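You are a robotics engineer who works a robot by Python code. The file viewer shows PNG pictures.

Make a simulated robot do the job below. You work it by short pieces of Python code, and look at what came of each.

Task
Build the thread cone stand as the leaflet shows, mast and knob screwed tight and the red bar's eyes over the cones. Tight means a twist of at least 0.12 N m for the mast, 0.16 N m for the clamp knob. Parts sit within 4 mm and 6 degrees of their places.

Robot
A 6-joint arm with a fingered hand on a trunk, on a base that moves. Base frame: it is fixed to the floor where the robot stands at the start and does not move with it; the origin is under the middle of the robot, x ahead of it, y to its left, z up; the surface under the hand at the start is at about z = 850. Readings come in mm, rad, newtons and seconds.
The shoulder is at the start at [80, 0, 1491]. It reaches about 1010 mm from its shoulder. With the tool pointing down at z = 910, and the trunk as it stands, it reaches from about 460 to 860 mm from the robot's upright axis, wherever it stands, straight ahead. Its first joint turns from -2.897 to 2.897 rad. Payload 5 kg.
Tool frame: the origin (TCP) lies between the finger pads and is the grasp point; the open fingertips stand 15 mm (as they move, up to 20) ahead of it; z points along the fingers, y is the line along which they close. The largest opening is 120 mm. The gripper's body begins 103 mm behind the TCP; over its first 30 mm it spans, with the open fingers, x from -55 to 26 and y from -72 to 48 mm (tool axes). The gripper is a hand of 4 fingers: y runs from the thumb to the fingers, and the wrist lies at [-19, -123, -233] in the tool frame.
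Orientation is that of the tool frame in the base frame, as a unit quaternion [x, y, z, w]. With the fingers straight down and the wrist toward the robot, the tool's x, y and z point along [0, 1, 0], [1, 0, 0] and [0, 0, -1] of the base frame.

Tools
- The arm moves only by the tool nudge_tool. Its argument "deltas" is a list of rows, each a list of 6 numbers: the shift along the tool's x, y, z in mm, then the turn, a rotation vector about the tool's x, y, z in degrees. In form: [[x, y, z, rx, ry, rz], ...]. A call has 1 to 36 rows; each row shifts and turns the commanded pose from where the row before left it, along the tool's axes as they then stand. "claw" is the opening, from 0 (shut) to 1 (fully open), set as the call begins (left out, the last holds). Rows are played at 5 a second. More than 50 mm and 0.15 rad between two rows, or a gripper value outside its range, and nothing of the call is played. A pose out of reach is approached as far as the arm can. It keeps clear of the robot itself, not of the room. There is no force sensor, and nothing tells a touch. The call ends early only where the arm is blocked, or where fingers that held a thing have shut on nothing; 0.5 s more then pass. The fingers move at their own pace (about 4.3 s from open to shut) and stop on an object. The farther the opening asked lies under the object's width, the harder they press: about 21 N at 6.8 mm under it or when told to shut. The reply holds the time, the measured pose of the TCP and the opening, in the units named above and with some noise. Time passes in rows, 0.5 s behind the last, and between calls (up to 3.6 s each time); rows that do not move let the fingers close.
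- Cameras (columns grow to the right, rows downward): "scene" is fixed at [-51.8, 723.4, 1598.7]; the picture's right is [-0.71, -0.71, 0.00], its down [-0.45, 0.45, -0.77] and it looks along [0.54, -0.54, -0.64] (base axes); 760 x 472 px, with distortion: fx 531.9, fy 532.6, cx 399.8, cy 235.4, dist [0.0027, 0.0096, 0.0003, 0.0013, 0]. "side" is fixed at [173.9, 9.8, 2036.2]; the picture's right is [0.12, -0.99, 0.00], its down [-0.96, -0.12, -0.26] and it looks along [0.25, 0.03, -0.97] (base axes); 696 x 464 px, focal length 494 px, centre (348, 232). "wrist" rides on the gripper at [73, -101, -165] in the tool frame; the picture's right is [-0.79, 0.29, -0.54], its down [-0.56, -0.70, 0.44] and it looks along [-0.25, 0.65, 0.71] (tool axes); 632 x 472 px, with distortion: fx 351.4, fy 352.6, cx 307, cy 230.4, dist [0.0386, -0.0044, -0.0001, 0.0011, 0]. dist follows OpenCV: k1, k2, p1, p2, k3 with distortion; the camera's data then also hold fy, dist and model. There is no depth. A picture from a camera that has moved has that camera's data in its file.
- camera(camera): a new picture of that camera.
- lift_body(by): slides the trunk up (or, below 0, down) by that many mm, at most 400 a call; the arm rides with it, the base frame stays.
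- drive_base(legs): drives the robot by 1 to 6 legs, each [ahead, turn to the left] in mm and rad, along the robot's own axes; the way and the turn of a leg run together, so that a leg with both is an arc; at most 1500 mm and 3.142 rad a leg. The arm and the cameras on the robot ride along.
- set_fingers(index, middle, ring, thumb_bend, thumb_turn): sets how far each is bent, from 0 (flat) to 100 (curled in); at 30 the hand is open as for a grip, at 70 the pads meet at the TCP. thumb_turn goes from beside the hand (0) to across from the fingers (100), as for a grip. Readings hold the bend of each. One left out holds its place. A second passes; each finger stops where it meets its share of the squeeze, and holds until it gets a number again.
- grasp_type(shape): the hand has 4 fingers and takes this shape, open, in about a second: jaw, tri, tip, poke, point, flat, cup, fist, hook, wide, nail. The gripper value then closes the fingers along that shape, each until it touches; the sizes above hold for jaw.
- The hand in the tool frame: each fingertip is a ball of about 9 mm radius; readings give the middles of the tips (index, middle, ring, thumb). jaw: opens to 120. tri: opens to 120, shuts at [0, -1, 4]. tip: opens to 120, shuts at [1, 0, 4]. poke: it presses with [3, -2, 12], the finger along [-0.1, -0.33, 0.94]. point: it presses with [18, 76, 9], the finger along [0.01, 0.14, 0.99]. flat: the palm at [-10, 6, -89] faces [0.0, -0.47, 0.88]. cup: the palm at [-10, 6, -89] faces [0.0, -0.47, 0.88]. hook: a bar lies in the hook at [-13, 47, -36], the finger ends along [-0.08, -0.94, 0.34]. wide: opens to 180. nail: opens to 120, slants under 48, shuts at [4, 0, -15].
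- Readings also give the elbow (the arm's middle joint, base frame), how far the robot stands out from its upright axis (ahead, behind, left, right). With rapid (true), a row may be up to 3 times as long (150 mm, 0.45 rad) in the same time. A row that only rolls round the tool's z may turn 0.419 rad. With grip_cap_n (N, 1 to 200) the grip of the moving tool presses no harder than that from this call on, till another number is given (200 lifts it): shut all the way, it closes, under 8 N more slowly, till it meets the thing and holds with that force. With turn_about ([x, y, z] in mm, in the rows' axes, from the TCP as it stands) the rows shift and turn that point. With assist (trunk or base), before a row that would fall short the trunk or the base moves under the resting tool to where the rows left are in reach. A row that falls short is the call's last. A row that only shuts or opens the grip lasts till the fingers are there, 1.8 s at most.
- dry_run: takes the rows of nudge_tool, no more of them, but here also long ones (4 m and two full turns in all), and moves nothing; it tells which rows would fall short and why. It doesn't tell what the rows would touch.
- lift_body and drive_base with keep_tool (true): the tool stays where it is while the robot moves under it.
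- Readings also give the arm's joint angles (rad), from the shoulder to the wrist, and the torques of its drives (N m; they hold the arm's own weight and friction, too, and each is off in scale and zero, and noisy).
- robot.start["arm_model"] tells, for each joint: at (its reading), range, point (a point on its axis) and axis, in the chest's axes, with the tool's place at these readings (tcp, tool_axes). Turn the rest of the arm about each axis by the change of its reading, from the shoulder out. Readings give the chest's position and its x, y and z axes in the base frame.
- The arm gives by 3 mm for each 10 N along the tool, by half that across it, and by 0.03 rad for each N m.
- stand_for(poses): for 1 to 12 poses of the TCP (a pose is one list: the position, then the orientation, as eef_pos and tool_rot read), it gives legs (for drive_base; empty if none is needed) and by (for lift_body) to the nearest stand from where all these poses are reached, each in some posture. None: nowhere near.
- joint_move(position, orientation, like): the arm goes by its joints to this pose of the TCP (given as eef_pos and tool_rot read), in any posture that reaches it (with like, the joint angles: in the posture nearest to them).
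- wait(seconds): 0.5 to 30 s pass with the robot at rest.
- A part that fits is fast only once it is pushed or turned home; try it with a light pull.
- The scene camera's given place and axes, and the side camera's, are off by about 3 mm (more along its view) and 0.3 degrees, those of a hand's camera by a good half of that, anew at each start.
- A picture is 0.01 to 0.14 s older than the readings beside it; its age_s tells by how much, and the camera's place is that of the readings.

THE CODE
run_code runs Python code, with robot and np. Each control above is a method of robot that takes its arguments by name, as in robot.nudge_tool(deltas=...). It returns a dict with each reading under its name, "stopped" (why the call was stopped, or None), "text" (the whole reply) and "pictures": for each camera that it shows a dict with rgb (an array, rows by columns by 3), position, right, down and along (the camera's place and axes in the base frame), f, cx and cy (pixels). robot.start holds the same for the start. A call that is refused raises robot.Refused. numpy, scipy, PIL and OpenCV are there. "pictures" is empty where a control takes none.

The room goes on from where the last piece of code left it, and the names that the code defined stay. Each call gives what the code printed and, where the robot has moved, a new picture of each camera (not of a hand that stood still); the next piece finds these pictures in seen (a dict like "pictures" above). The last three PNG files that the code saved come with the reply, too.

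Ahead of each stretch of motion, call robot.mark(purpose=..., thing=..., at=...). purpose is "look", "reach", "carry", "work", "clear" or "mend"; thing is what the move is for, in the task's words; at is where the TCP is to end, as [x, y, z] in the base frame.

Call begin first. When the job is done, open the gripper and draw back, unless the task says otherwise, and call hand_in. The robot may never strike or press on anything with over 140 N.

Request:
begin()

```text
The code runs in /workdir/runs/start0.
clock: 0.0
eef_pos: [467.4, -332.3, 1044.9]
tool_rot: [0.707, 0.707, 0.0, 0.0]
gripper_width: 119.5
shape: jaw
bend: [30.0, 30.0, 30.0, 30.0, 97.0]
fingertips: [[7.9, 67.8, 4.0], [-14.4, 68.6, 5.1], [-36.2, 70.0, 0.0], [-0.5, -69.2, 2.7]]
joint angles: [0.925, 0.264, 0.0, 1.939, 0.51, -1.751, -0.714]
joint torques: [0.4, 13.48, -0.23, 9.39, 1.29, 0.7, 0.11]
elbow: [166.1, -112.9, 1108.0]
trunk travel left (down, up): [-770.0, 70.0]
robot x, y, heading: [0.3, -2.8, 0.004]
stands out: [560.0, 296.0, 338.0, 407.0]
chest position: [0.6, 0.2, 1491.3]
chest axes: [[1.0, 0.0, -0.0001], [0.0, 1.0, 0.0001], [0.0001, -0.0001, 1.0]]
at 0 s; pictures: scene, wrist, side
```

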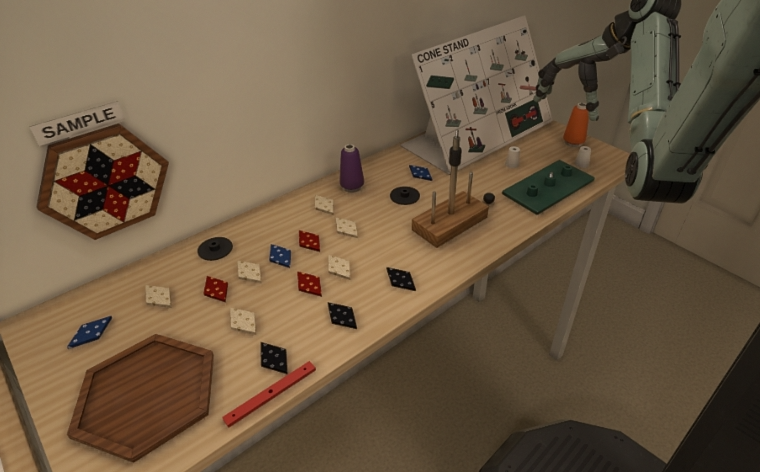

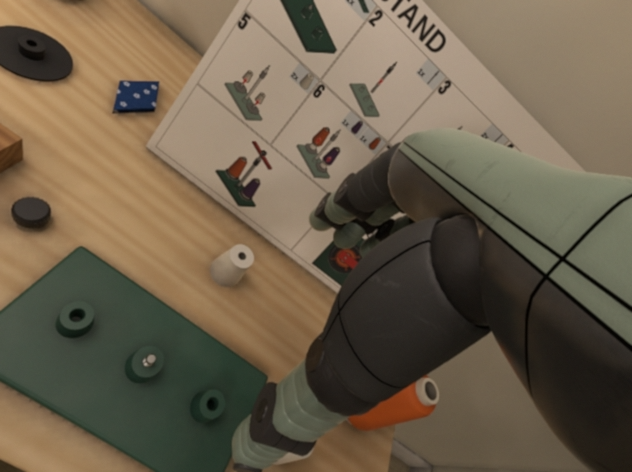

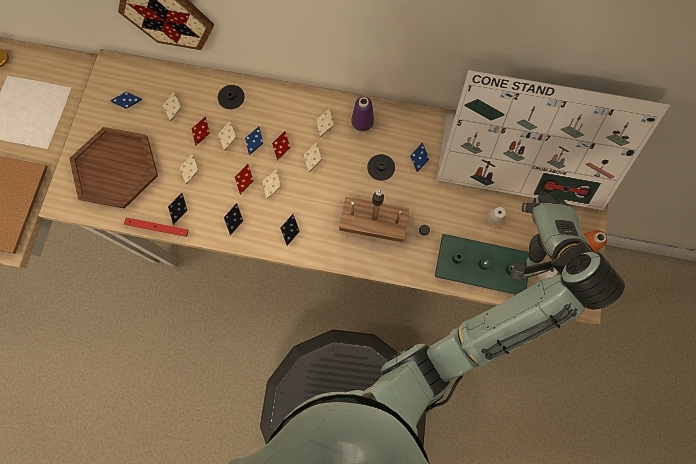

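```python
from PIL import Image
import cv2, json
print(robot.start.keys())
for k,v in robot.start.items():
    if k not in('pictures',): print(k, v)
P=robot.start['pictures']
for k,v in P.items():
    print(k,{a:b for a,b in v.items() if a!='rgb'})
def crop(p,box,s,name):
    im=Image.fromarray(p['rgb'] if isinstance(p,dict) else p).crop(box)
    im=im.resize((int(im.width*s),int(im.height*s)),Image.LANCZOS); im.save(name)
crop(P['side'],(430,60,680,220),5,'a.png')
crop(P['scene'],(400,10,620,230),5,'b.png')
crop(P['wrist'],(140,0,520,300),3,'c.png')
```

```text
dict_keys(['stopped', 'text', 'clock', 'eef_pos', 'tool_rot', 'gripper_width', 'shape', 'bend', 'fingertips', 'joint angles', 'joint torques', 'elbow', 'trunk travel left (down, up)', 'robot x, y, heading', 'stands out', 'chest position', 'chest axes', 'pictures', 'arm_model'])
stopped None
text clock: 0.0
eef_pos: [467.4, -332.3, 1044.9]
tool_rot: [0.707, 0.707, 0.0, 0.0]
gripper_width: 119.5
shape: jaw
bend: [30.0, 30.0, 30.0, 30.0, 97.0]
fingertips: [[7.9, 67.8, 4.0], [-14.4, 68.6, 5.1], [-36.2, 70.0, 0.0], [-0.5, -69.2, 2.7]]
joint angles: [0.925, 0.264, 0.0, 1.939, 0.51, -1.751, -0.714]
joint torques: [0.4, 13.48, -0.23, 9.39, 1.29, 0.7, 0.11]
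elbow: [166.1, -112.9, 1108.0]
trunk travel left (down, up): [-770.0, 70.0]
robot x, y, heading: [0.3, -2.8, 0.004]
stands out: [560.0, 296.0, 338.0, 407.0]
chest position: [0.6, 0.2, 1491.3]
chest axes: [[1.0, 0.0, -0.0001], [0.0, 1.0, 0.0001], [0.0001, -0.0001, 1.0]]
clock 0.0
eef_pos [467.4, -332.3, 1044.9]
tool_rot [0.707, 0.707, 0.0, 0.0]
gripper_width 119.5
shape jaw
bend [30.0, 30.0, 30.0, 30.0, 97.0]
fingertips [[7.9, 67.8, 4.0], [-14.4, 68.6, 5.1], [-36.2, 70.0, 0.0], [-0.5, -69.2, 2.7]]
joint angles [0.925, 0.264, 0.0, 1.939, 0.51, -1.751, -0.714]
joint torques [0.4, 13.48, -0.23, 9.39, 1.29, 0.7, 0.11]
elbow [166.1, -112.9, 1108.0]
trunk travel left (down, up) [-770.0, 70.0]
robot x, y, heading [0.3, -2.8, 0.004]
stands out [560.0, 296.0, 338.0, 407.0]
chest position [0.6, 0.2, 1491.3]
chest axes [[1.0, 0.0, -0.0001], [0.0, 1.0, 0.0001], [0.0001, -0.0001, 1.0]]
arm_model {'at': [0.92468, 0.26372, 0.0, 1.93906, 0.50964, -1.75126, -0.71419], 'range': [[-2.86234, 2.86234], [-1.15192, 2.16421], [0.0, 0.0], [0.03491, 2.56563], [-2.86234, 2.86234], [-2.00713, 2.00713], [-3.00197, 3.00197]], 'point': [[79.9, 0.2, 105.1], [79.9, 0.2, 0.1], [99.1, -25.3, -117.8], [166.3, -114.4, -382.9], [232.9, -202.8, -349.8], [345.2, -351.6, -213.3], [387.3, -351.7, -269.2]], 'axis': [[0.0001, -0.0001, -1.0], [-0.7984, -0.6021, 0.0], [0.0, 0.0, 0.0], [-0.7984, -0.6021, 0.0], [0.4857, -0.6441, 0.5909], [-0.5234, -0.7558, -0.3936], [0.6016, -0.0006, -0.7988]], 'slides': [False, False, False, False, False, False, False], 'tcp': [468.1, -332.3, -446.3], 'tool_axes': [[0.0002, 1.0, -0.0005], [1.0, -0.0002, -0.0003], [-0.0003, -0.0005, -1.0]]}
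scene {'position': array([ -51.8,  723.4, 1598.7]), 'right': array([-0.7056, -0.7086,  0.    ]), 'down': array([-0.4547,  0.4528, -0.7669]), 'along': array([ 0.5434, -0.5412, -0.6418]), 'f': 531.9, 'cx': 399.8, 'cy': 235.4, 'fy': 532.6, 'dist': array([0.0027, 0.0096, 0.0003, 0.0013, 0.    ]), 'model': 'radial', 'age_s': 0.061}
wrist {'position': array([ 367.1, -260.5, 1209. ]), 'right': array([ 0.2882, -0.7889,  0.5429]), 'down': array([-0.6999, -0.5604, -0.4428]), 'along': array([ 0.6535, -0.2523, -0.7136]), 'f': 351.4, 'cx': 307.0, 'cy': 230.4, 'fy': 352.6, 'dist': array([ 0.0386, -0.0044, -0.0001,  0.0011,  0.    ]), 'model': 'radial', 'age_s': 0.034}
side {'position': array([ 173.9,    9.8, 2036.2]), 'right': array([ 0.1206, -0.9927,  0.    ]), 'down': array([-0.9595, -0.1166, -0.2566]), 'along': array([ 0.2547,  0.031 , -0.9665]), 'f': 494.0, 'cx': 348.0, 'cy': 232.0, 'age_s': 0.079}
at 0 s; pictures: a.png, b.png, c.png
```

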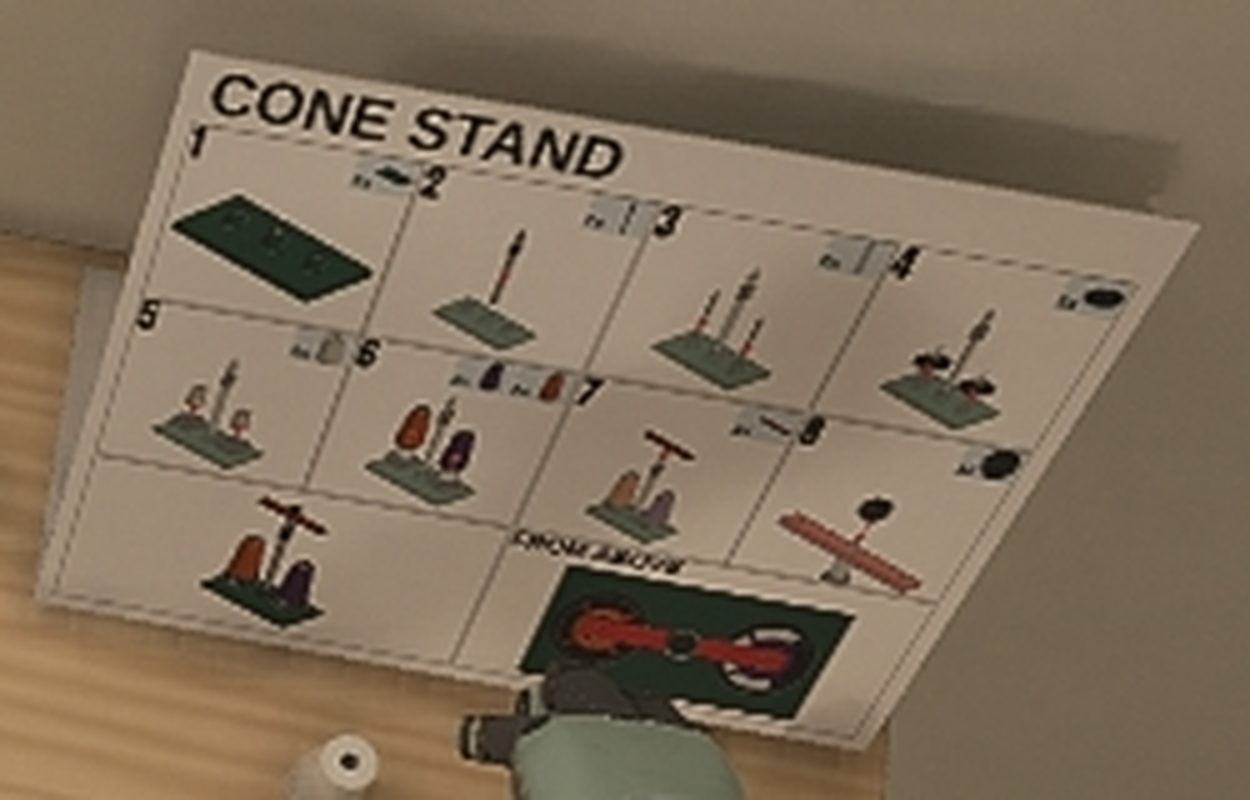

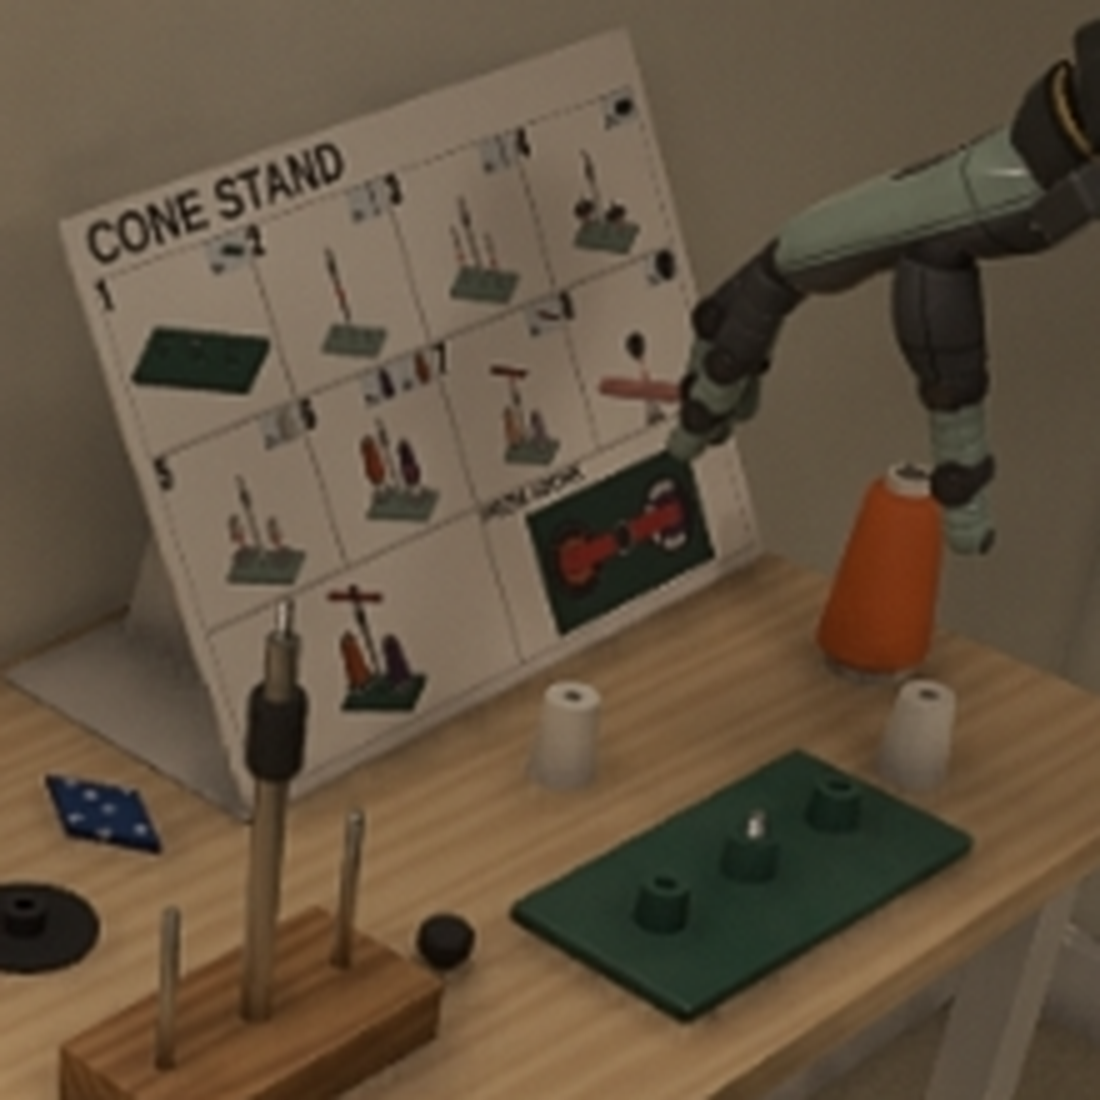

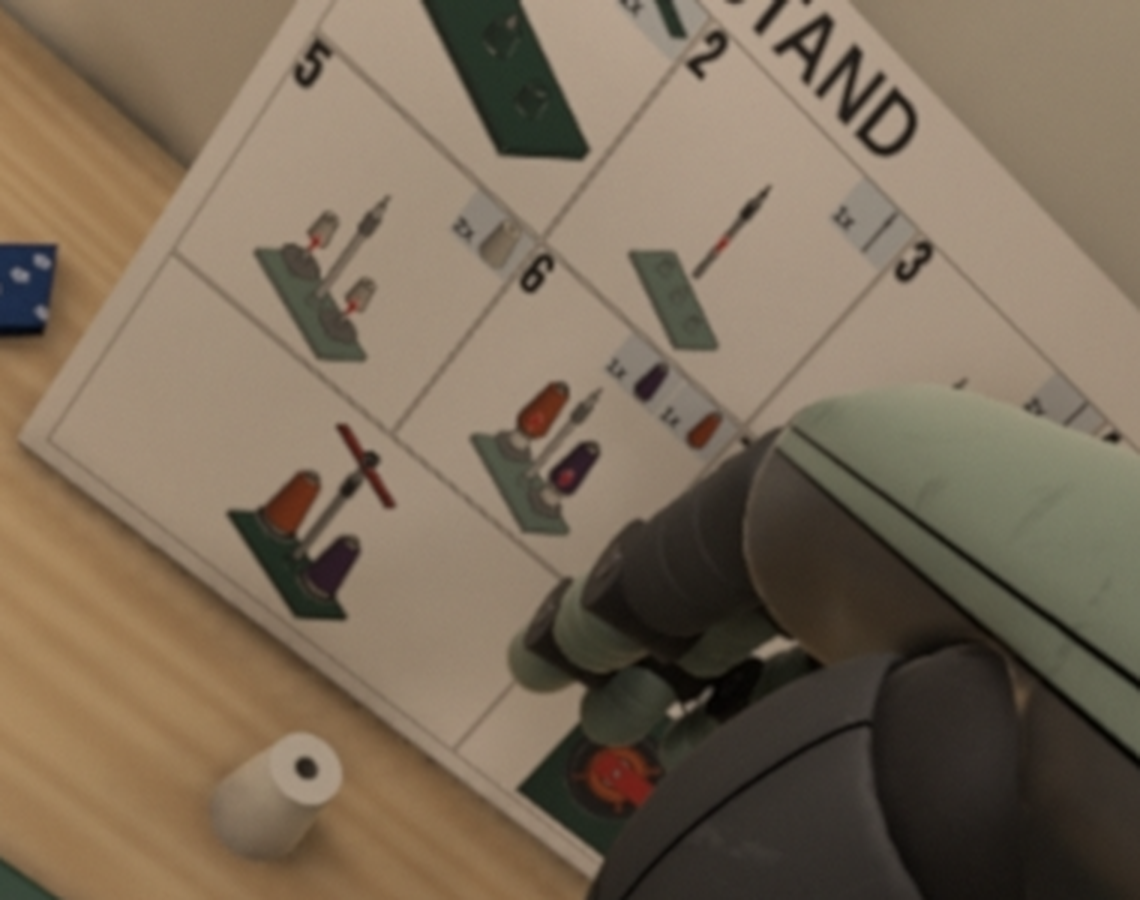

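```python
from scipy.spatial.transform import Rotation as Rot
def snap(cam,n=6):
    acc=None
    for i in range(n):
        r=robot.camera(camera=cam)
        p=r['pictures'][cam]
        a=p['rgb'].astype(np.float32)
        acc=a if acc is None else acc+a
    q=dict(p); q['rgbf']=acc/n; q['rgb']=np.clip(acc/n+0.5,0,255).astype(np.uint8); q['r']={k:v for k,v in r.items() if k!='pictures'}
    return q
import time
t=time.time()
S0={c:snap(c,8) for c in ['scene','side','wrist']}
print(time.time()-t, S0['wrist']['r'])
def crop(p,box,s,name,gain=1.0,gamma=1.0,grid=0,pts=None):
    a=(p['rgbf'] if 'rgbf' in p else p['rgb']).astype(np.float32)
    a=np.clip(a*gain,0,255); a=255*(a/255)**gamma
    x0,y0,x1,y1=box
    M=np.array([[s,0,-(x0-0.5)*s-0.5],[0,s,-(y0-0.5)*s-0.5]],float)
    b=cv2.warpAffine(a,M,(int((x1-x0)*s),int((y1-y0)*s)),flags=cv2.INTER_CUBIC)
    b=np.ascontiguousarray(np.clip(b,0,255).astype(np.uint8))
    if grid:
        for x in range((x0//grid+1)*grid,x1,grid):
            X=int(round(M[0,0]*x+M[0,2])); cv2.line(b,(X,0),(X,10),(0,255,255),1); cv2.putText(b,str(x),(X-12,24),0,0.4,(0,255,255),1)
            for y in range((y0//grid+1)*grid,y1,grid):
                Y=int(round(M[1,1]*y+M[1,2])); cv2.circle(b,(X,Y),1,(0,255,255),-1)
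        for y in range((y0//grid+1)*grid,y1,grid):
            Y=int(round(M[1,1]*y+M[1,2])); cv2.line(b,(0,Y),(10,Y),(0,255,255),1); cv2.putText(b,str(y),(12,Y+4),0,0.4,(0,255,255),1)
    if pts is not None:
        for u,v in np.reshape(pts,(-1,2)):
            if np.isfinite(u) and abs(u)<1e4 and abs(v)<1e4:
                cv2.circle(b,(int(round(M[0,0]*u+M[0,2])),int(round(M[1,1]*v+M[1,2]))),1,(255,0,255),-1)
    if name: Image.fromarray(b).save(name)
    return b
crop(S0['side'],(330,150,450,250),10,'a.png',1.3,0.8,10)
crop(S0['scene'],(385,120,515,255),8,'b.png',1.5,0.8,10)
crop(S0['wrist'],(0,180,320,472),4,'c.png',1.3,0.8,20)
```

```text
10.958304405212402 {'stopped': None, 'text': 'taken', 'taken': ''}
at 0 s; pictures: a.png, b.png, c.png
```

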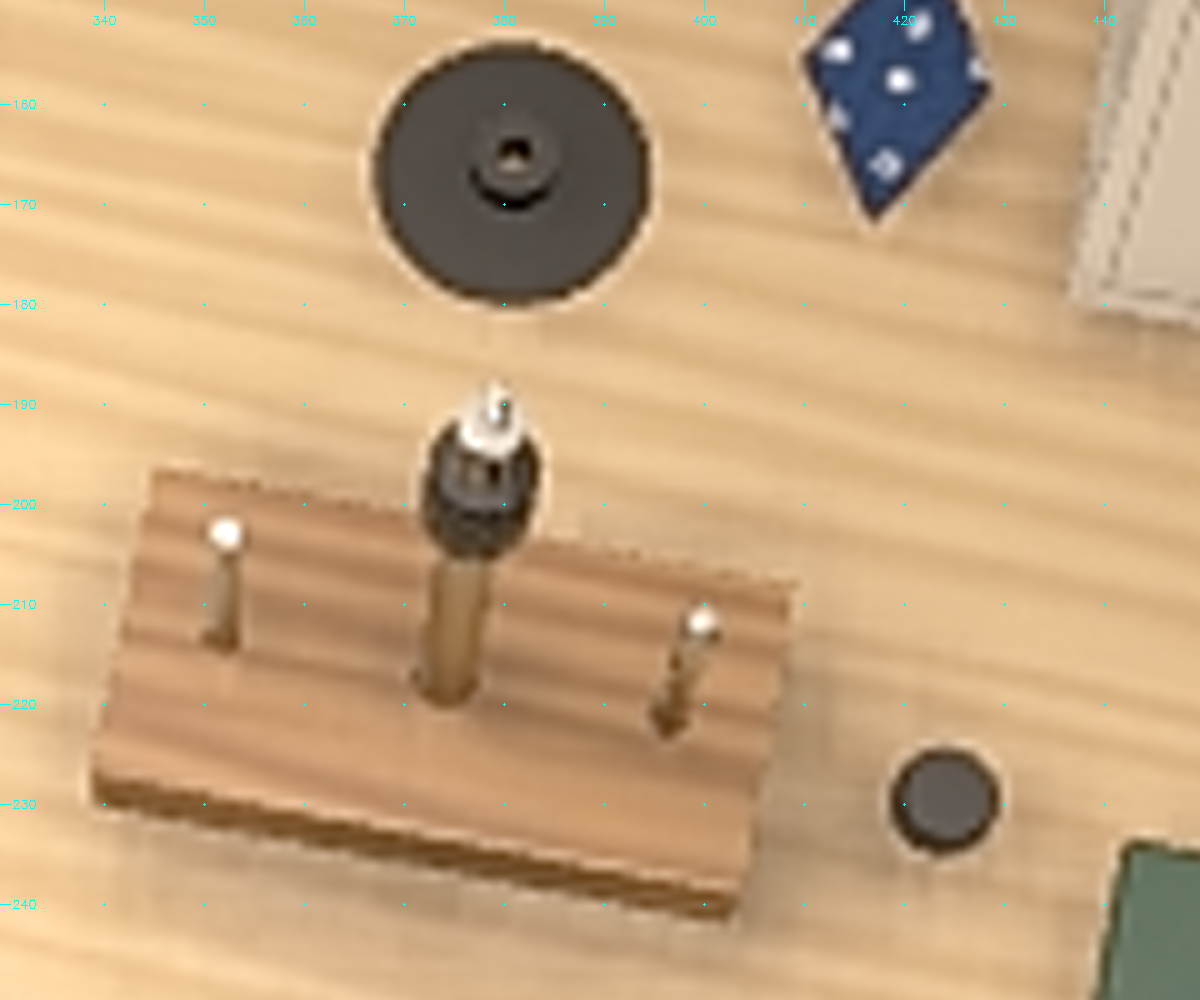

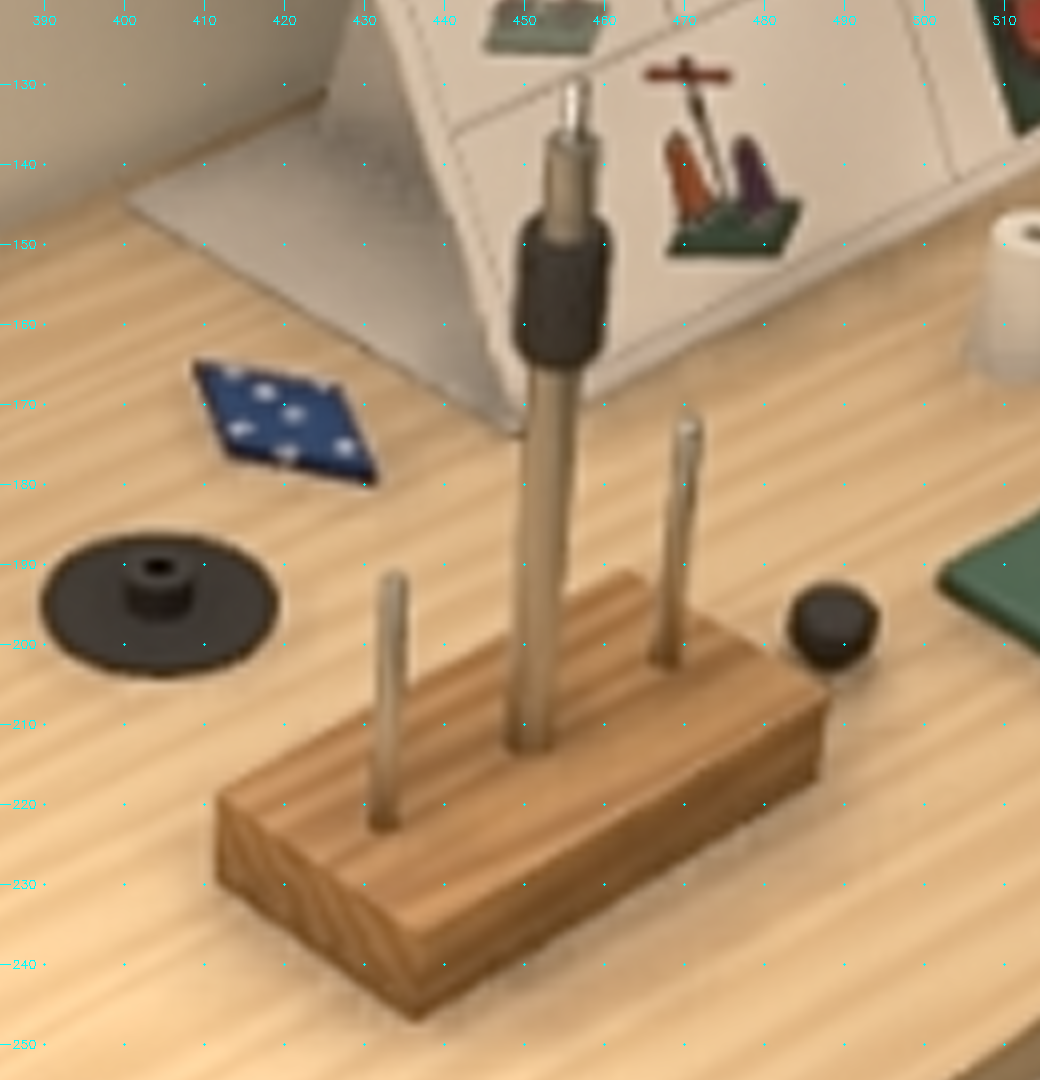

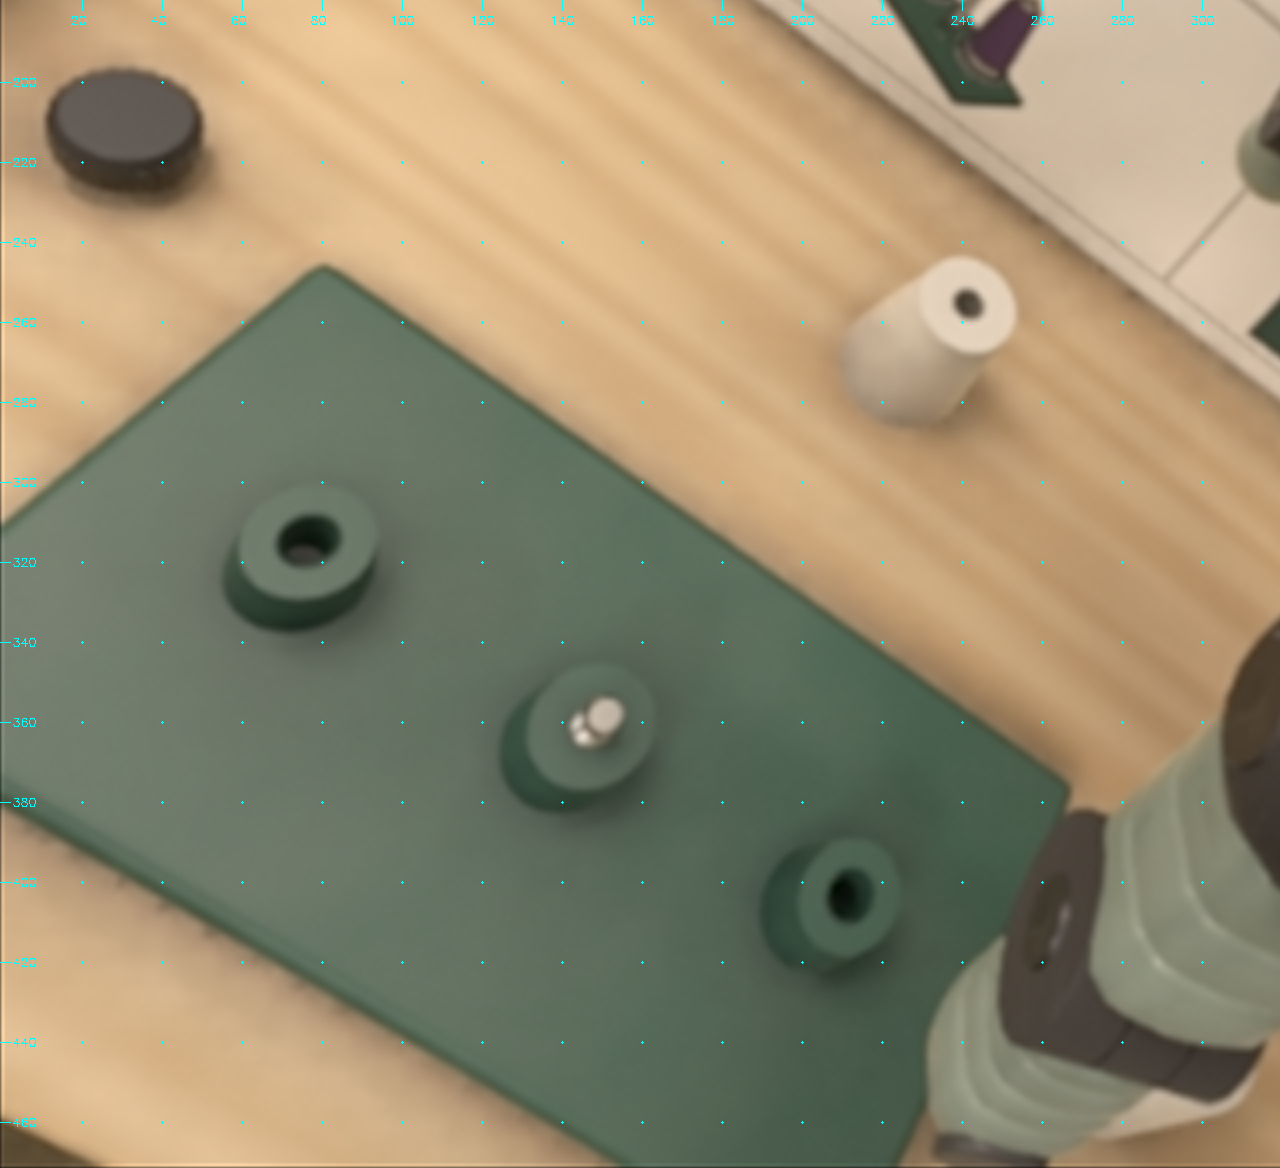

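```python
crop(S0['side'],(425,195,625,315),7,'a.png',1.3,0.8,10)
crop(S0['scene'],(490,95,620,220),9,'b.png',1.5,0.8,10)
crop(S0['wrist'],(0,0,200,240),5,'c.png',1.3,0.8,20)
```

```text
at 0 s; pictures: a.png, b.png, c.png
```

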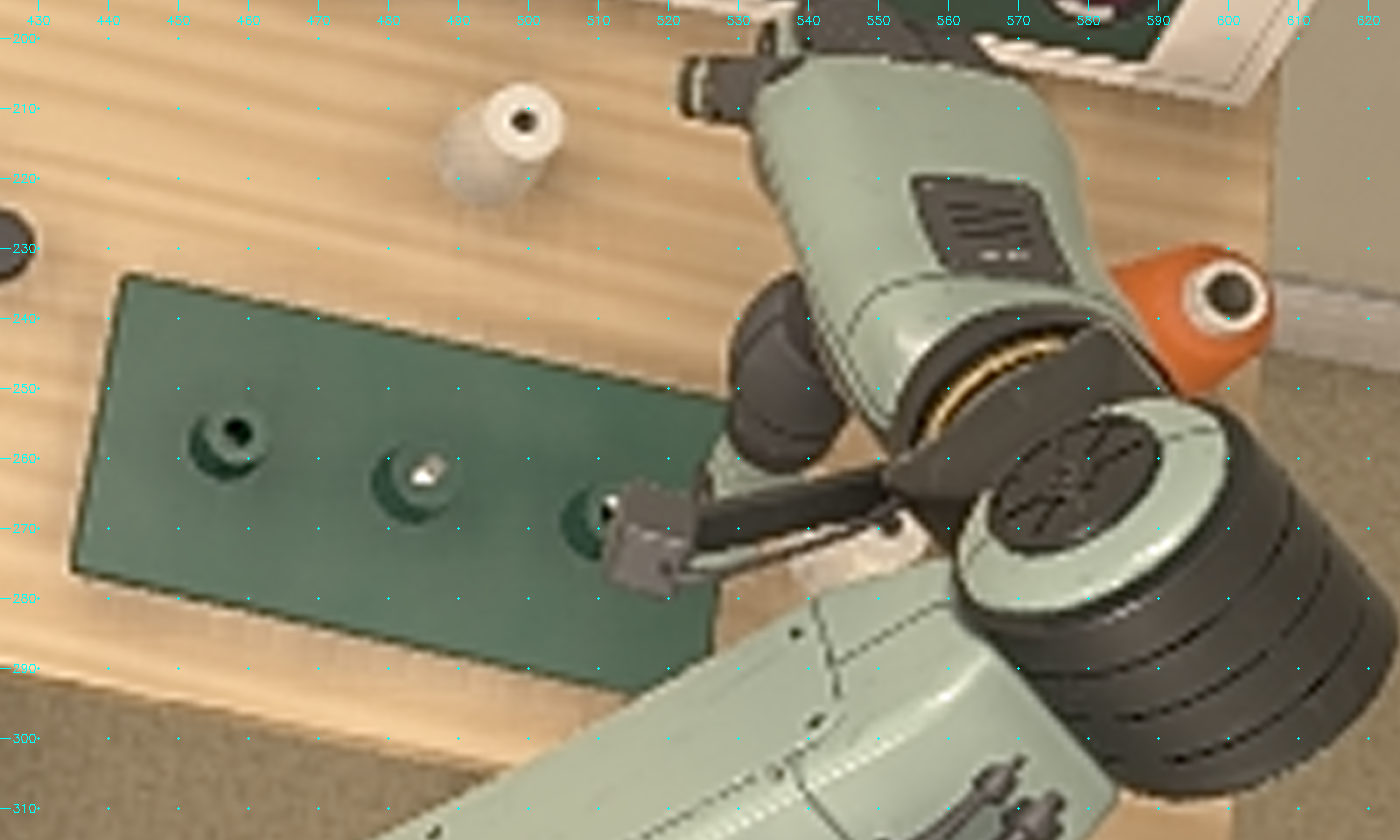

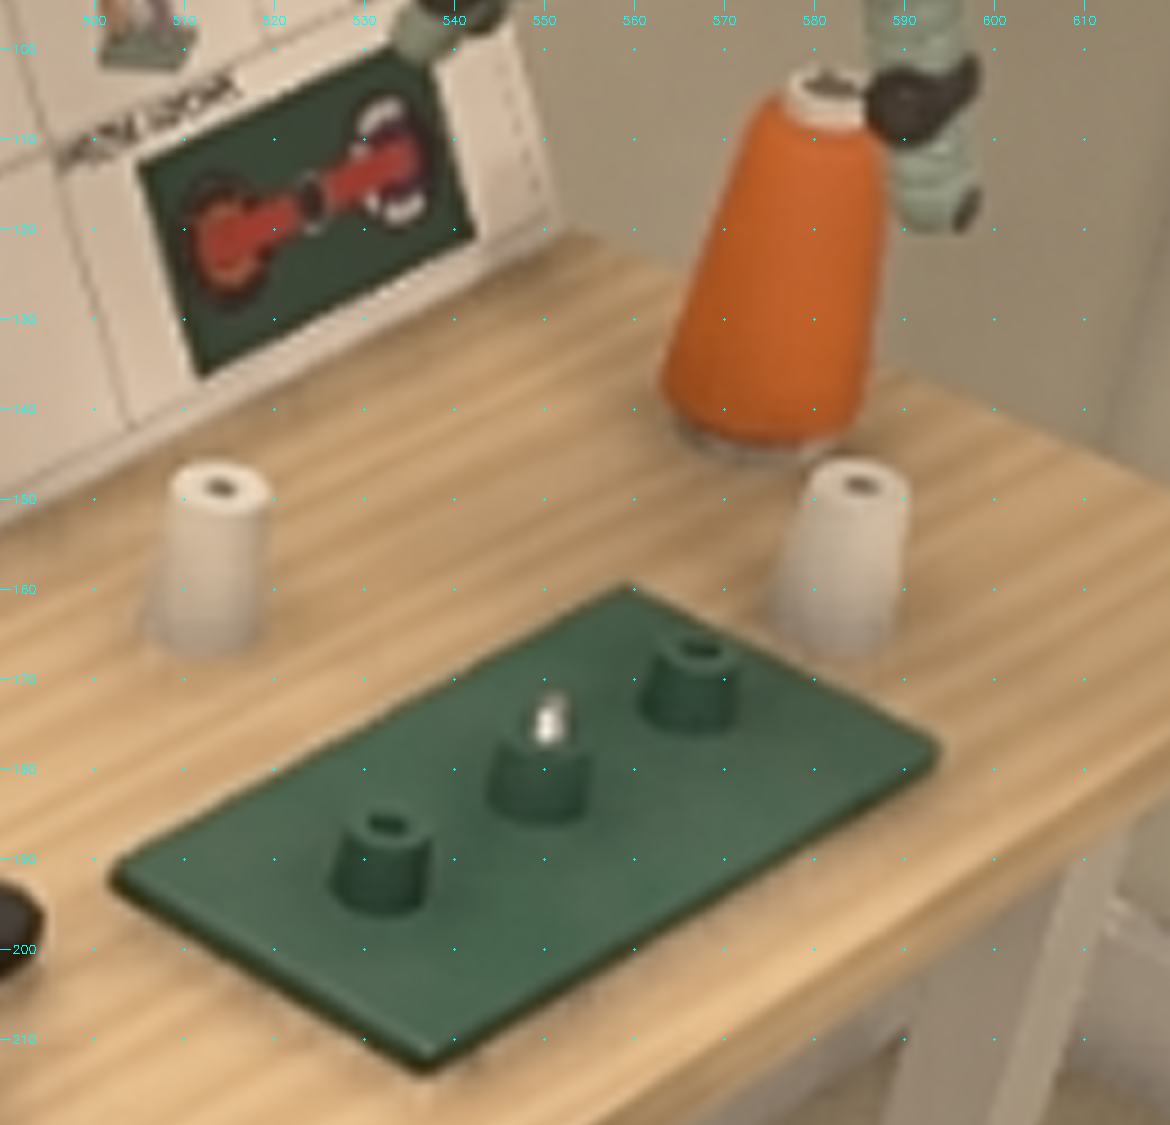

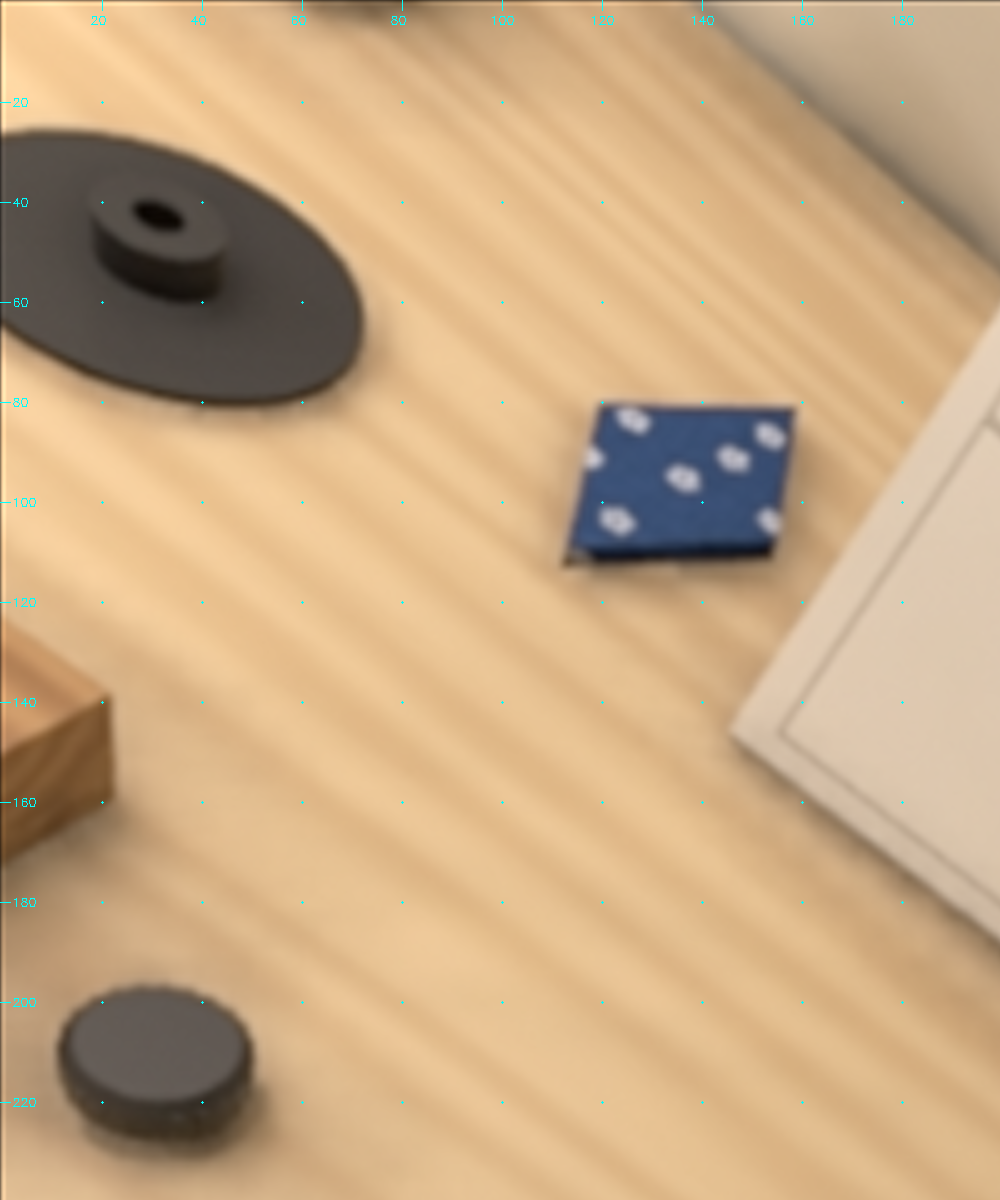

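```python
a=crop(S0['side'],(115,205,200,250),12,None,1.3,0.8,10)
b=crop(S0['scene'],(215,350,325,435),1020/110,None,1.5,0.8,10)
Image.fromarray(np.vstack([a,b[:,:1020]])).save('a.png')
a=crop(S0['side'],(210,75,255,125),12,None,1.3,0.8,10)
b=crop(S0['side'],(340,88,385,138),12,None,1.3,0.8,10)
c=crop(S0['scene'],(192,220,237,280),12,None,1.5,0.8,10)
d=crop(S0['scene'],(330,138,375,198),12,None,1.5,0.8,10)
Image.fromarray(np.vstack([np.hstack([a,b]),np.hstack([c,d])])).save('b.png')
```

```text
at 0 s; pictures: a.png, b.png
```

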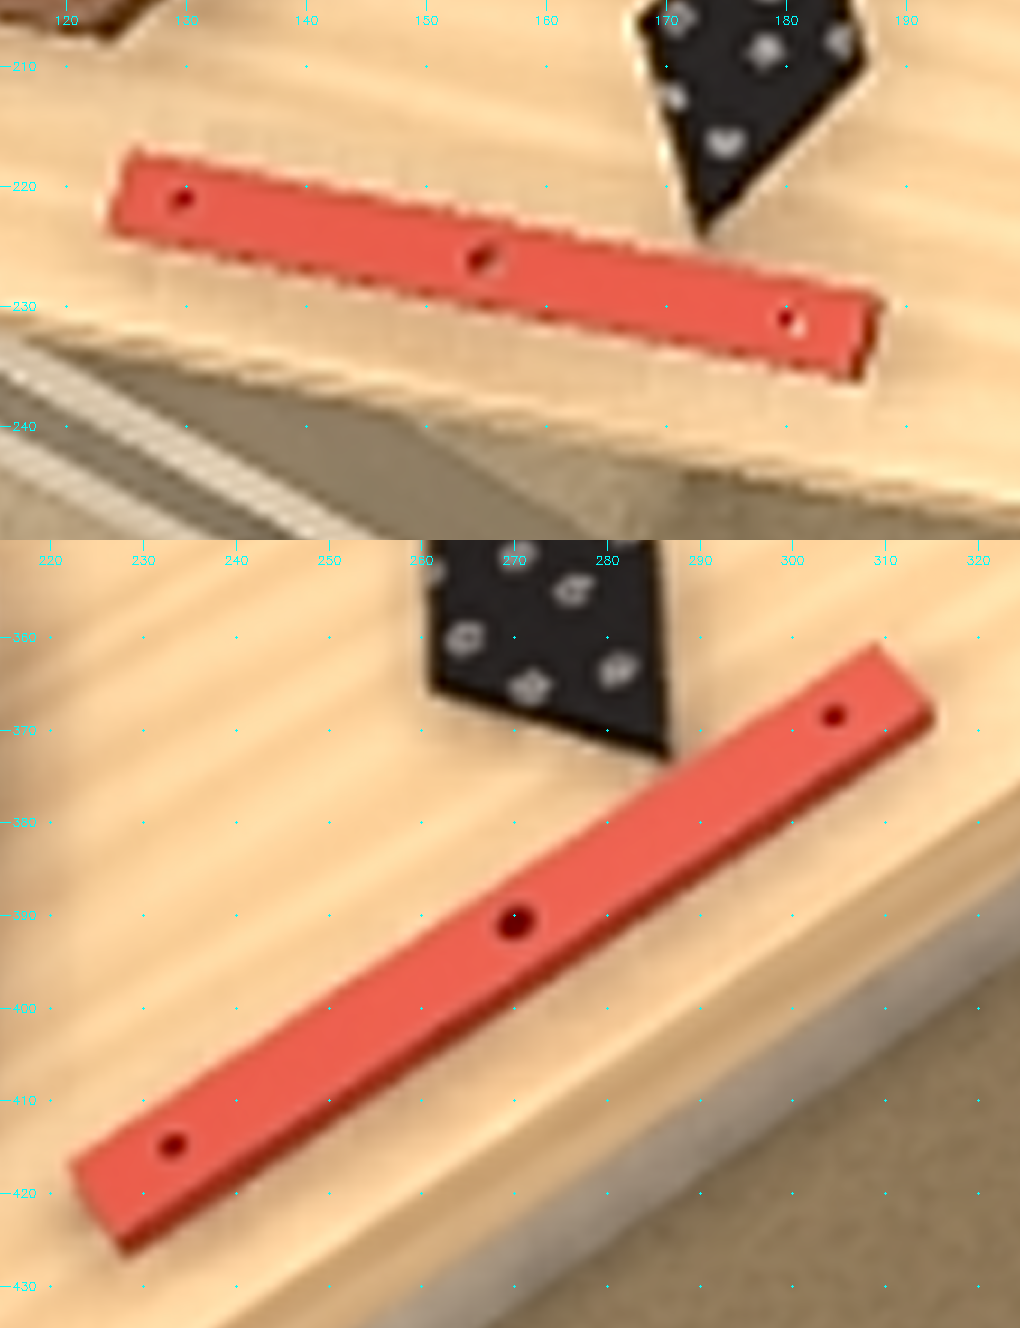

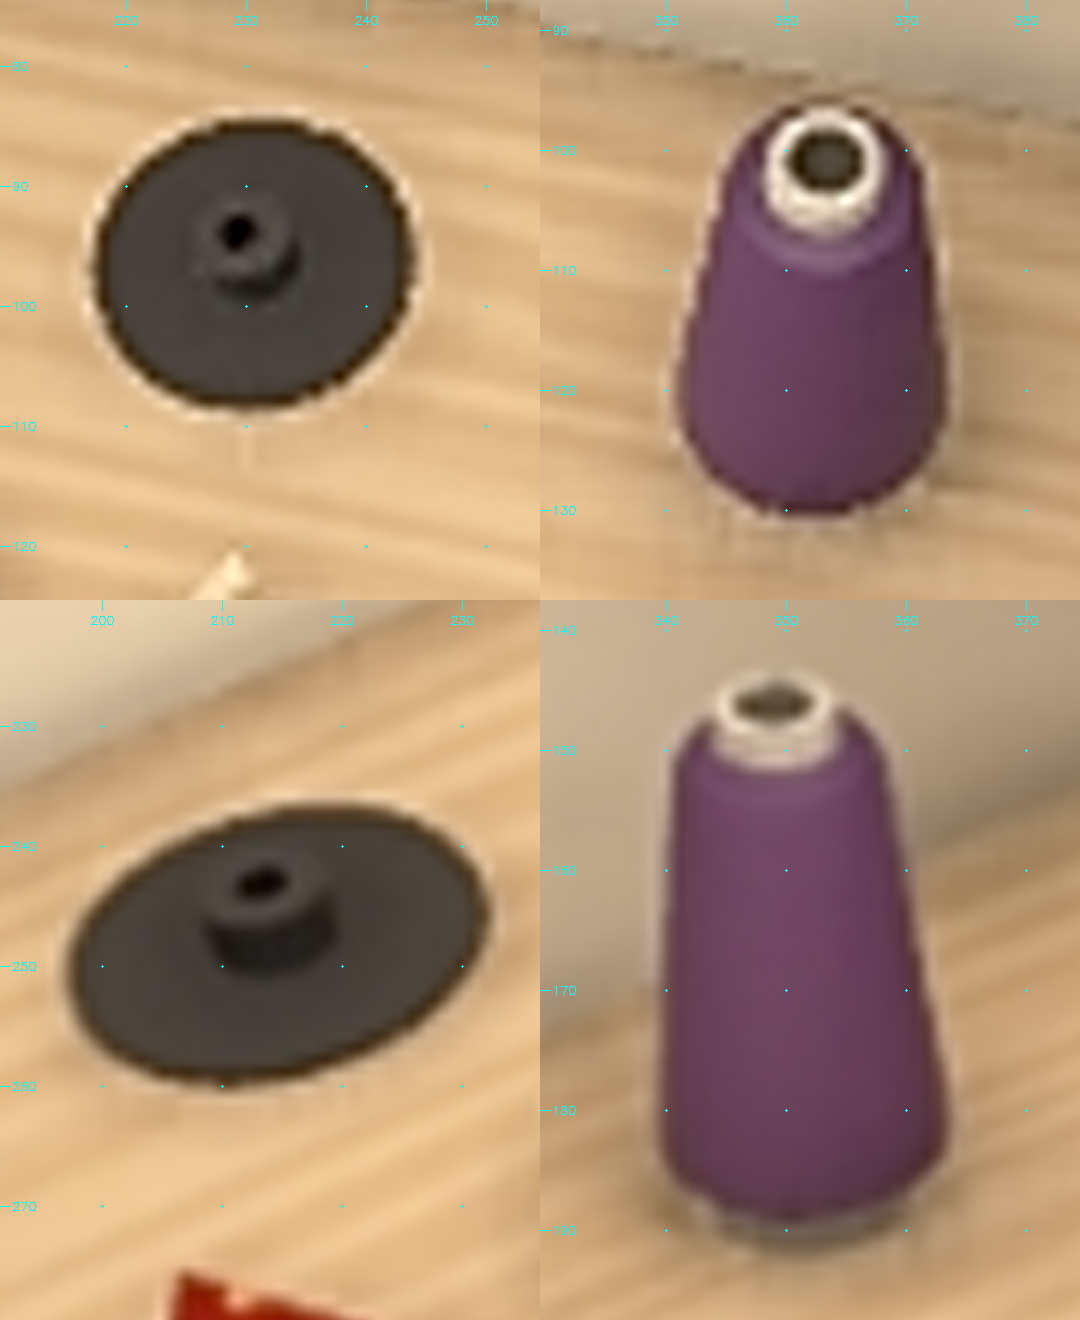

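```python
from scipy.optimize import least_squares
def camR(p):
    M=np.array([p['right'],p['down'],p['along']],float).T
    U,_,Vt=np.linalg.svd(M); return U@Vt
def Kof(p): return np.array([[p['f'],0,p['cx']],[0,p.get('fy',p['f']),p['cy']],[0,0,1.]]), np.array(p.get('dist',np.zeros(5)),float)
class Cam:
    def __init__(s,p,d=np.zeros(6)):
        R=camR(p); s.R=R@Rot.from_rotvec(np.radians(d[3:6])).as_matrix(); s.t=np.array(p['position'],float)+R@np.array(d[:3]); s.K,s.D=Kof(p)
    def proj(s,X):
        X=np.asarray(X,float); Y=(X.reshape(-1,3)-s.t)@s.R
        x=Y[:,0]/Y[:,2]; y=Y[:,1]/Y[:,2]; r2=x*x+y*y; k1,k2,p1,p2,k3=s.D
        f=1+k1*r2+k2*r2*r2
        u=x*f+2*p1*x*y+p2*(r2+2*x*x); v=y*f+p1*(r2+2*y*y)+2*p2*x*y
        o=np.stack([s.K[0,0]*u+s.K[0,2],s.K[1,1]*v+s.K[1,2]],1)
        return o[0] if X.ndim==1 else o
    def ray(s,uv):
        n=cv2.undistortPoints(np.array(uv,float).reshape(1,1,2),s.K,s.D)[0,0]
        d=s.R@np.array([n[0],n[1],1]); return d/np.linalg.norm(d)
    def atz(s,uv,z):
        d=s.ray(uv); return s.t+d*(z-s.t[2])/d[2]
def tri(obs):
    A=np.zeros((3,3)); b=np.zeros(3)
    for c,uv in obs:
        d=c.ray(uv); M=np.eye(3)-np.outer(d,d); A+=M; b+=M@c.t
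    return np.linalg.solve(A,b)
def px(o,s,X,Y): return (o[0]+(X+.5)/s-.5,o[1]+(Y+.5)/s-.5)
sd1=lambda X,Y:px((330,150),10,X,Y); sc1=lambda X,Y:px((385,120),8,X,Y); w1=lambda X,Y:px((0,180),4,X,Y)
sd2=lambda X,Y:px((425,195),7,X,Y); sc2=lambda X,Y:px((490,95),9,X,Y); w2=lambda X,Y:px((0,0),5,X,Y)
sd3=lambda X,Y:px((115,205),12,X,Y); sc3=lambda X,Y:px((215,350),1020/110,X,Y-540)
OB={
'discA':dict(side=sd1(514,153),scene=sc1(158,566),w0=w2(158,215)),
'pinL':dict(side=sd1(226,533),scene=sc1(394,577)),
'pinR':dict(side=sd1(702,622),scene=sc1(689,424)),
'mastsh':dict(side=sd1(492,427),scene=sc1(573,140)),
'masttop':dict(side=sd1(496,397),scene=sc1(577,80)),
'knob':dict(side=sd1(947,799),scene=sc1(834,607),w0=w1(126,116)),
'blkFL':dict(side=sd1(153,469),scene=sc1(217,797)),
'blkFR':dict(side=sd1(798,582),scene=sc1(627,569),w0=w2(110,694)),
'blkNR':dict(side=sd1(738,893),scene=sc1(829,695)),
'blkNL':dict(side=sd1(91,770),scene=sc1(417,932)),
'sockL':dict(side=sd2(237,431),scene=sc2(387,825),w0=w1(309,540)),
'sockR':dict(scene=sc2(701,650),w0=w1(850,895)),
'studtop':dict(side=sd2(433,464),scene=sc2(555,701),w0=w1(605,716)),
'holdA':dict(side=sd2(524,121),scene=sc2(221,487),w0=w1(968,303)),
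'plFL':dict(side=sd2(123,272),scene=sc2(108,868),w0=w1(324,263)),
'plFR':dict(scene=sc2(626,583),w0=w1(1072,788)),
'plNL':dict(side=sd2(71,568),scene=sc2(426,1058)),
'orange':dict(side=sd2(1229,293),scene=sc2(831,86),w0=(430.3,390.5)),
'bluedot':dict(side=sd1(899,79),scene=sc1(293,413),w0=w2(683,478)),
'barL':dict(side=sd3(183,199),scene=sc3(173,1145)),
'barC':dict(side=sd3(483,258),scene=sc3(516,921)),
'barR':dict(side=sd3(789,321),scene=sc3(834,715)),
'discB':dict(side=px((210,75),12,238,231),scene=px((192,220),12,262,283)),
'purple':dict(side=px((340,88),12,826-540,160),scene=px((330,138),12,773-540,104)),
'leafBL':dict(side=sd1(1068,298),scene=sc1(511,432),w0=w2(731,731)),
}
PIC={'side':S0['side'],'scene':S0['scene'],'w0':S0['wrist']}
def ctype(k): return k if k in('side','scene') else 'wrist'
def bundle(OB,PIC,verbose=True):
    names=list(OB); c0={k:Cam(p) for k,p in PIC.items()}
    X0=np.array([tri([(c0[k],uv) for k,uv in OB[n].items()]) for n in names])
    wk=[k for k in PIC if ctype(k)=='wrist']
    def cams(x):
        D={'side':x[0:6],'scene':x[6:12],'wrist':x[12:18]}
        return D,{k:Cam(p,D[ctype(k)]+(x[18+6*wk.index(k):24+6*wk.index(k)] if k in wk else 0)) for k,p in PIC.items()}
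    n0=18+6*len(wk)
    sig=np.array([2,2,4,.2,.2,.2]*2+[1.1,1.1,2,.12,.12,.12]+[.3,.3,.3,.04,.04,.04]*len(wk))
    def f(x):
        D,C=cams(x); X=x[n0:].reshape(-1,3); r=[x[:n0]/sig]
        for i,n in enumerate(names):
            for k,uv in OB[n].items(): r.append((C[k].proj(X[i])-uv)/(0.25 if k not in wk else 0.45))
        return np.concatenate(r)
    s=least_squares(f,np.r_[np.zeros(n0),X0.ravel()],loss='soft_l1',f_scale=2)
    D,C=cams(s.x); X=dict(zip(names,s.x[n0:].reshape(-1,3)))
    cov=np.linalg.inv(s.jac.T@s.jac); sd=np.sqrt(np.diag(cov))[n0:].reshape(-1,3)
    if verbose:
        for k in D: print(k,D[k].round(2))
        for i,n in enumerate(names): print(n,X[n].round(1),'sd',sd[i].round(1),{k:(C[k].proj(X[n])-uv).round(1).tolist() for k,uv in OB[n].items()})
    return D,C,X
np.set_printoptions(suppress=True,linewidth=200)
D,C,X=bundle(OB,PIC)
```

```text
side [-0.47 -1.26 -2.45  0.    0.17 -0.03]
scene [ 2.45  0.42  0.05 -0.14  0.11  0.32]
wrist [-0.2  -0.2   0.68 -0.01  0.02  0.01]
discA [669.3 -17.7 867.9] sd [2.1 1.5 2.3] {'side': [0.0, -0.0], 'scene': [0.0, 0.1], 'w0': [-0.0, -0.0]}
pinL [527.8  40.4 963.9] sd [1.8 1.5 2.1] {'side': [-0.0, -0.0], 'scene': [0.0, 0.0]}
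pinR [520.3 -69.8 962.4] sd [1.8 1.4 2.1] {'side': [0.0, 0.0], 'scene': [-0.0, -0.0]}
mastsh [ 522.9  -14.4 1070.1] sd [1.7 1.3 1.8] {'side': [-0.1, -0.2], 'scene': [0.2, 0.1]}
masttop [ 523.2  -14.2 1086.8] sd [1.7 1.3 1.8] {'side': [-0.0, -0.1], 'scene': [0.1, 0.0]}
knob [ 513.3 -140.8  868.7] sd [1.8 1.4 2.3] {'side': [0.0, -0.3], 'scene': [0.1, 0.0], 'w0': [-0.1, 0.1]}
blkFL [568.7  62.4 881.9] sd [2.  1.6 2.3] {'side': [0.0, 0.1], 'scene': [-0.1, -0.0]}
blkFR [557.8 -97.5 883. ] sd [1.9 1.4 2.3] {'side': [-0.3, 0.4], 'scene': [-0.2, -0.3], 'w0': [0.2, 0.2]}
blkNR [478.9 -90.9 881.7] sd [1.8 1.5 2.3] {'side': [0.0, 0.1], 'scene': [-0.1, -0.0]}
blkNL [490.4  68.1 883.7] sd [1.8 1.5 2.3] {'side': [-0.0, -0.1], 'scene': [0.1, 0.0]}
sockL [ 452.3 -225.6  882.5] sd [1.7 1.4 2.3] {'side': [-0.0, 0.0], 'scene': [0.1, 0.0], 'w0': [0.0, -0.1]}
sockR [ 439.3 -355.6  882.7] sd [1.7 1.6 2.5] {'scene': [-0.2, -0.1], 'w0': [-0.0, 0.2]}
studtop [ 445.8 -290.5  893.4] sd [1.7 1.4 2.4] {'side': [0.3, 0.3], 'scene': [-0.0, 0.1], 'w0': [-0.1, -0.3]}
holdA [ 570.4 -314.2  896.7] sd [2.  1.6 2.5] {'side': [-0.1, -0.0], 'scene': [-0.0, -0.1], 'w0': [0.0, 0.1]}
plFL [ 510.4 -187.2  859.5] sd [1.8 1.4 2.3] {'side': [0.2, -0.0], 'scene': [-0.1, -0.0], 'w0': [-0.2, 0.1]}
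plFR [ 488.3 -404.   861.2] sd [1.9 1.9 2.8] {'scene': [-0.2, -0.1], 'w0': [-0.0, 0.2]}
plNL [ 403.  -176.3  859.8] sd [1.7 1.5 2.4] {'side': [-0.0, -0.2], 'scene': [0.1, 0.0]}
orange [ 516.3 -523.   963.7] sd [2.  2.2 2.5] {'side': [0.1, 0.2], 'scene': [0.0, 0.0], 'w0': [0.0, -0.3]}
bluedot [ 704.7 -114.3  860.3] sd [2.3 1.5 2.4] {'side': [0.1, 0.0], 'scene': [-0.0, 0.1], 'w0': [0.0, -0.1]}
barL [447.7 585.3 859.4] sd [2.2 2.5 2.8] {'side': [0.0, 0.0], 'scene': [-0.0, -0.0]}
barC [442.6 520.6 860.2] sd [2.1 2.3 2.7] {'side': [0.0, 0.1], 'scene': [-0.1, -0.0]}
barR [437.5 455.7 860. ] sd [2.  2.2 2.6] {'side': [-0.0, -0.1], 'scene': [0.1, 0.0]}
discB [820.4 401.1 868.9] sd [2.8 2.2 2.8] {'side': [0.1, 0.1], 'scene': [-0.1, -0.0]}
purple [788.6  44.1 964.4] sd [2.4 1.6 2.3] {'side': [0.0, 0.0], 'scene': [-0.0, -0.0]}
leafBL [ 653.  -161.5  854.7] sd [2.2 1.5 2.5] {'side': [-0.4, -0.3], 'scene': [0.5, 0.1], 'w0': [0.3, -0.1]}
at 0 s; pictures: none, as the robot has not moved
```

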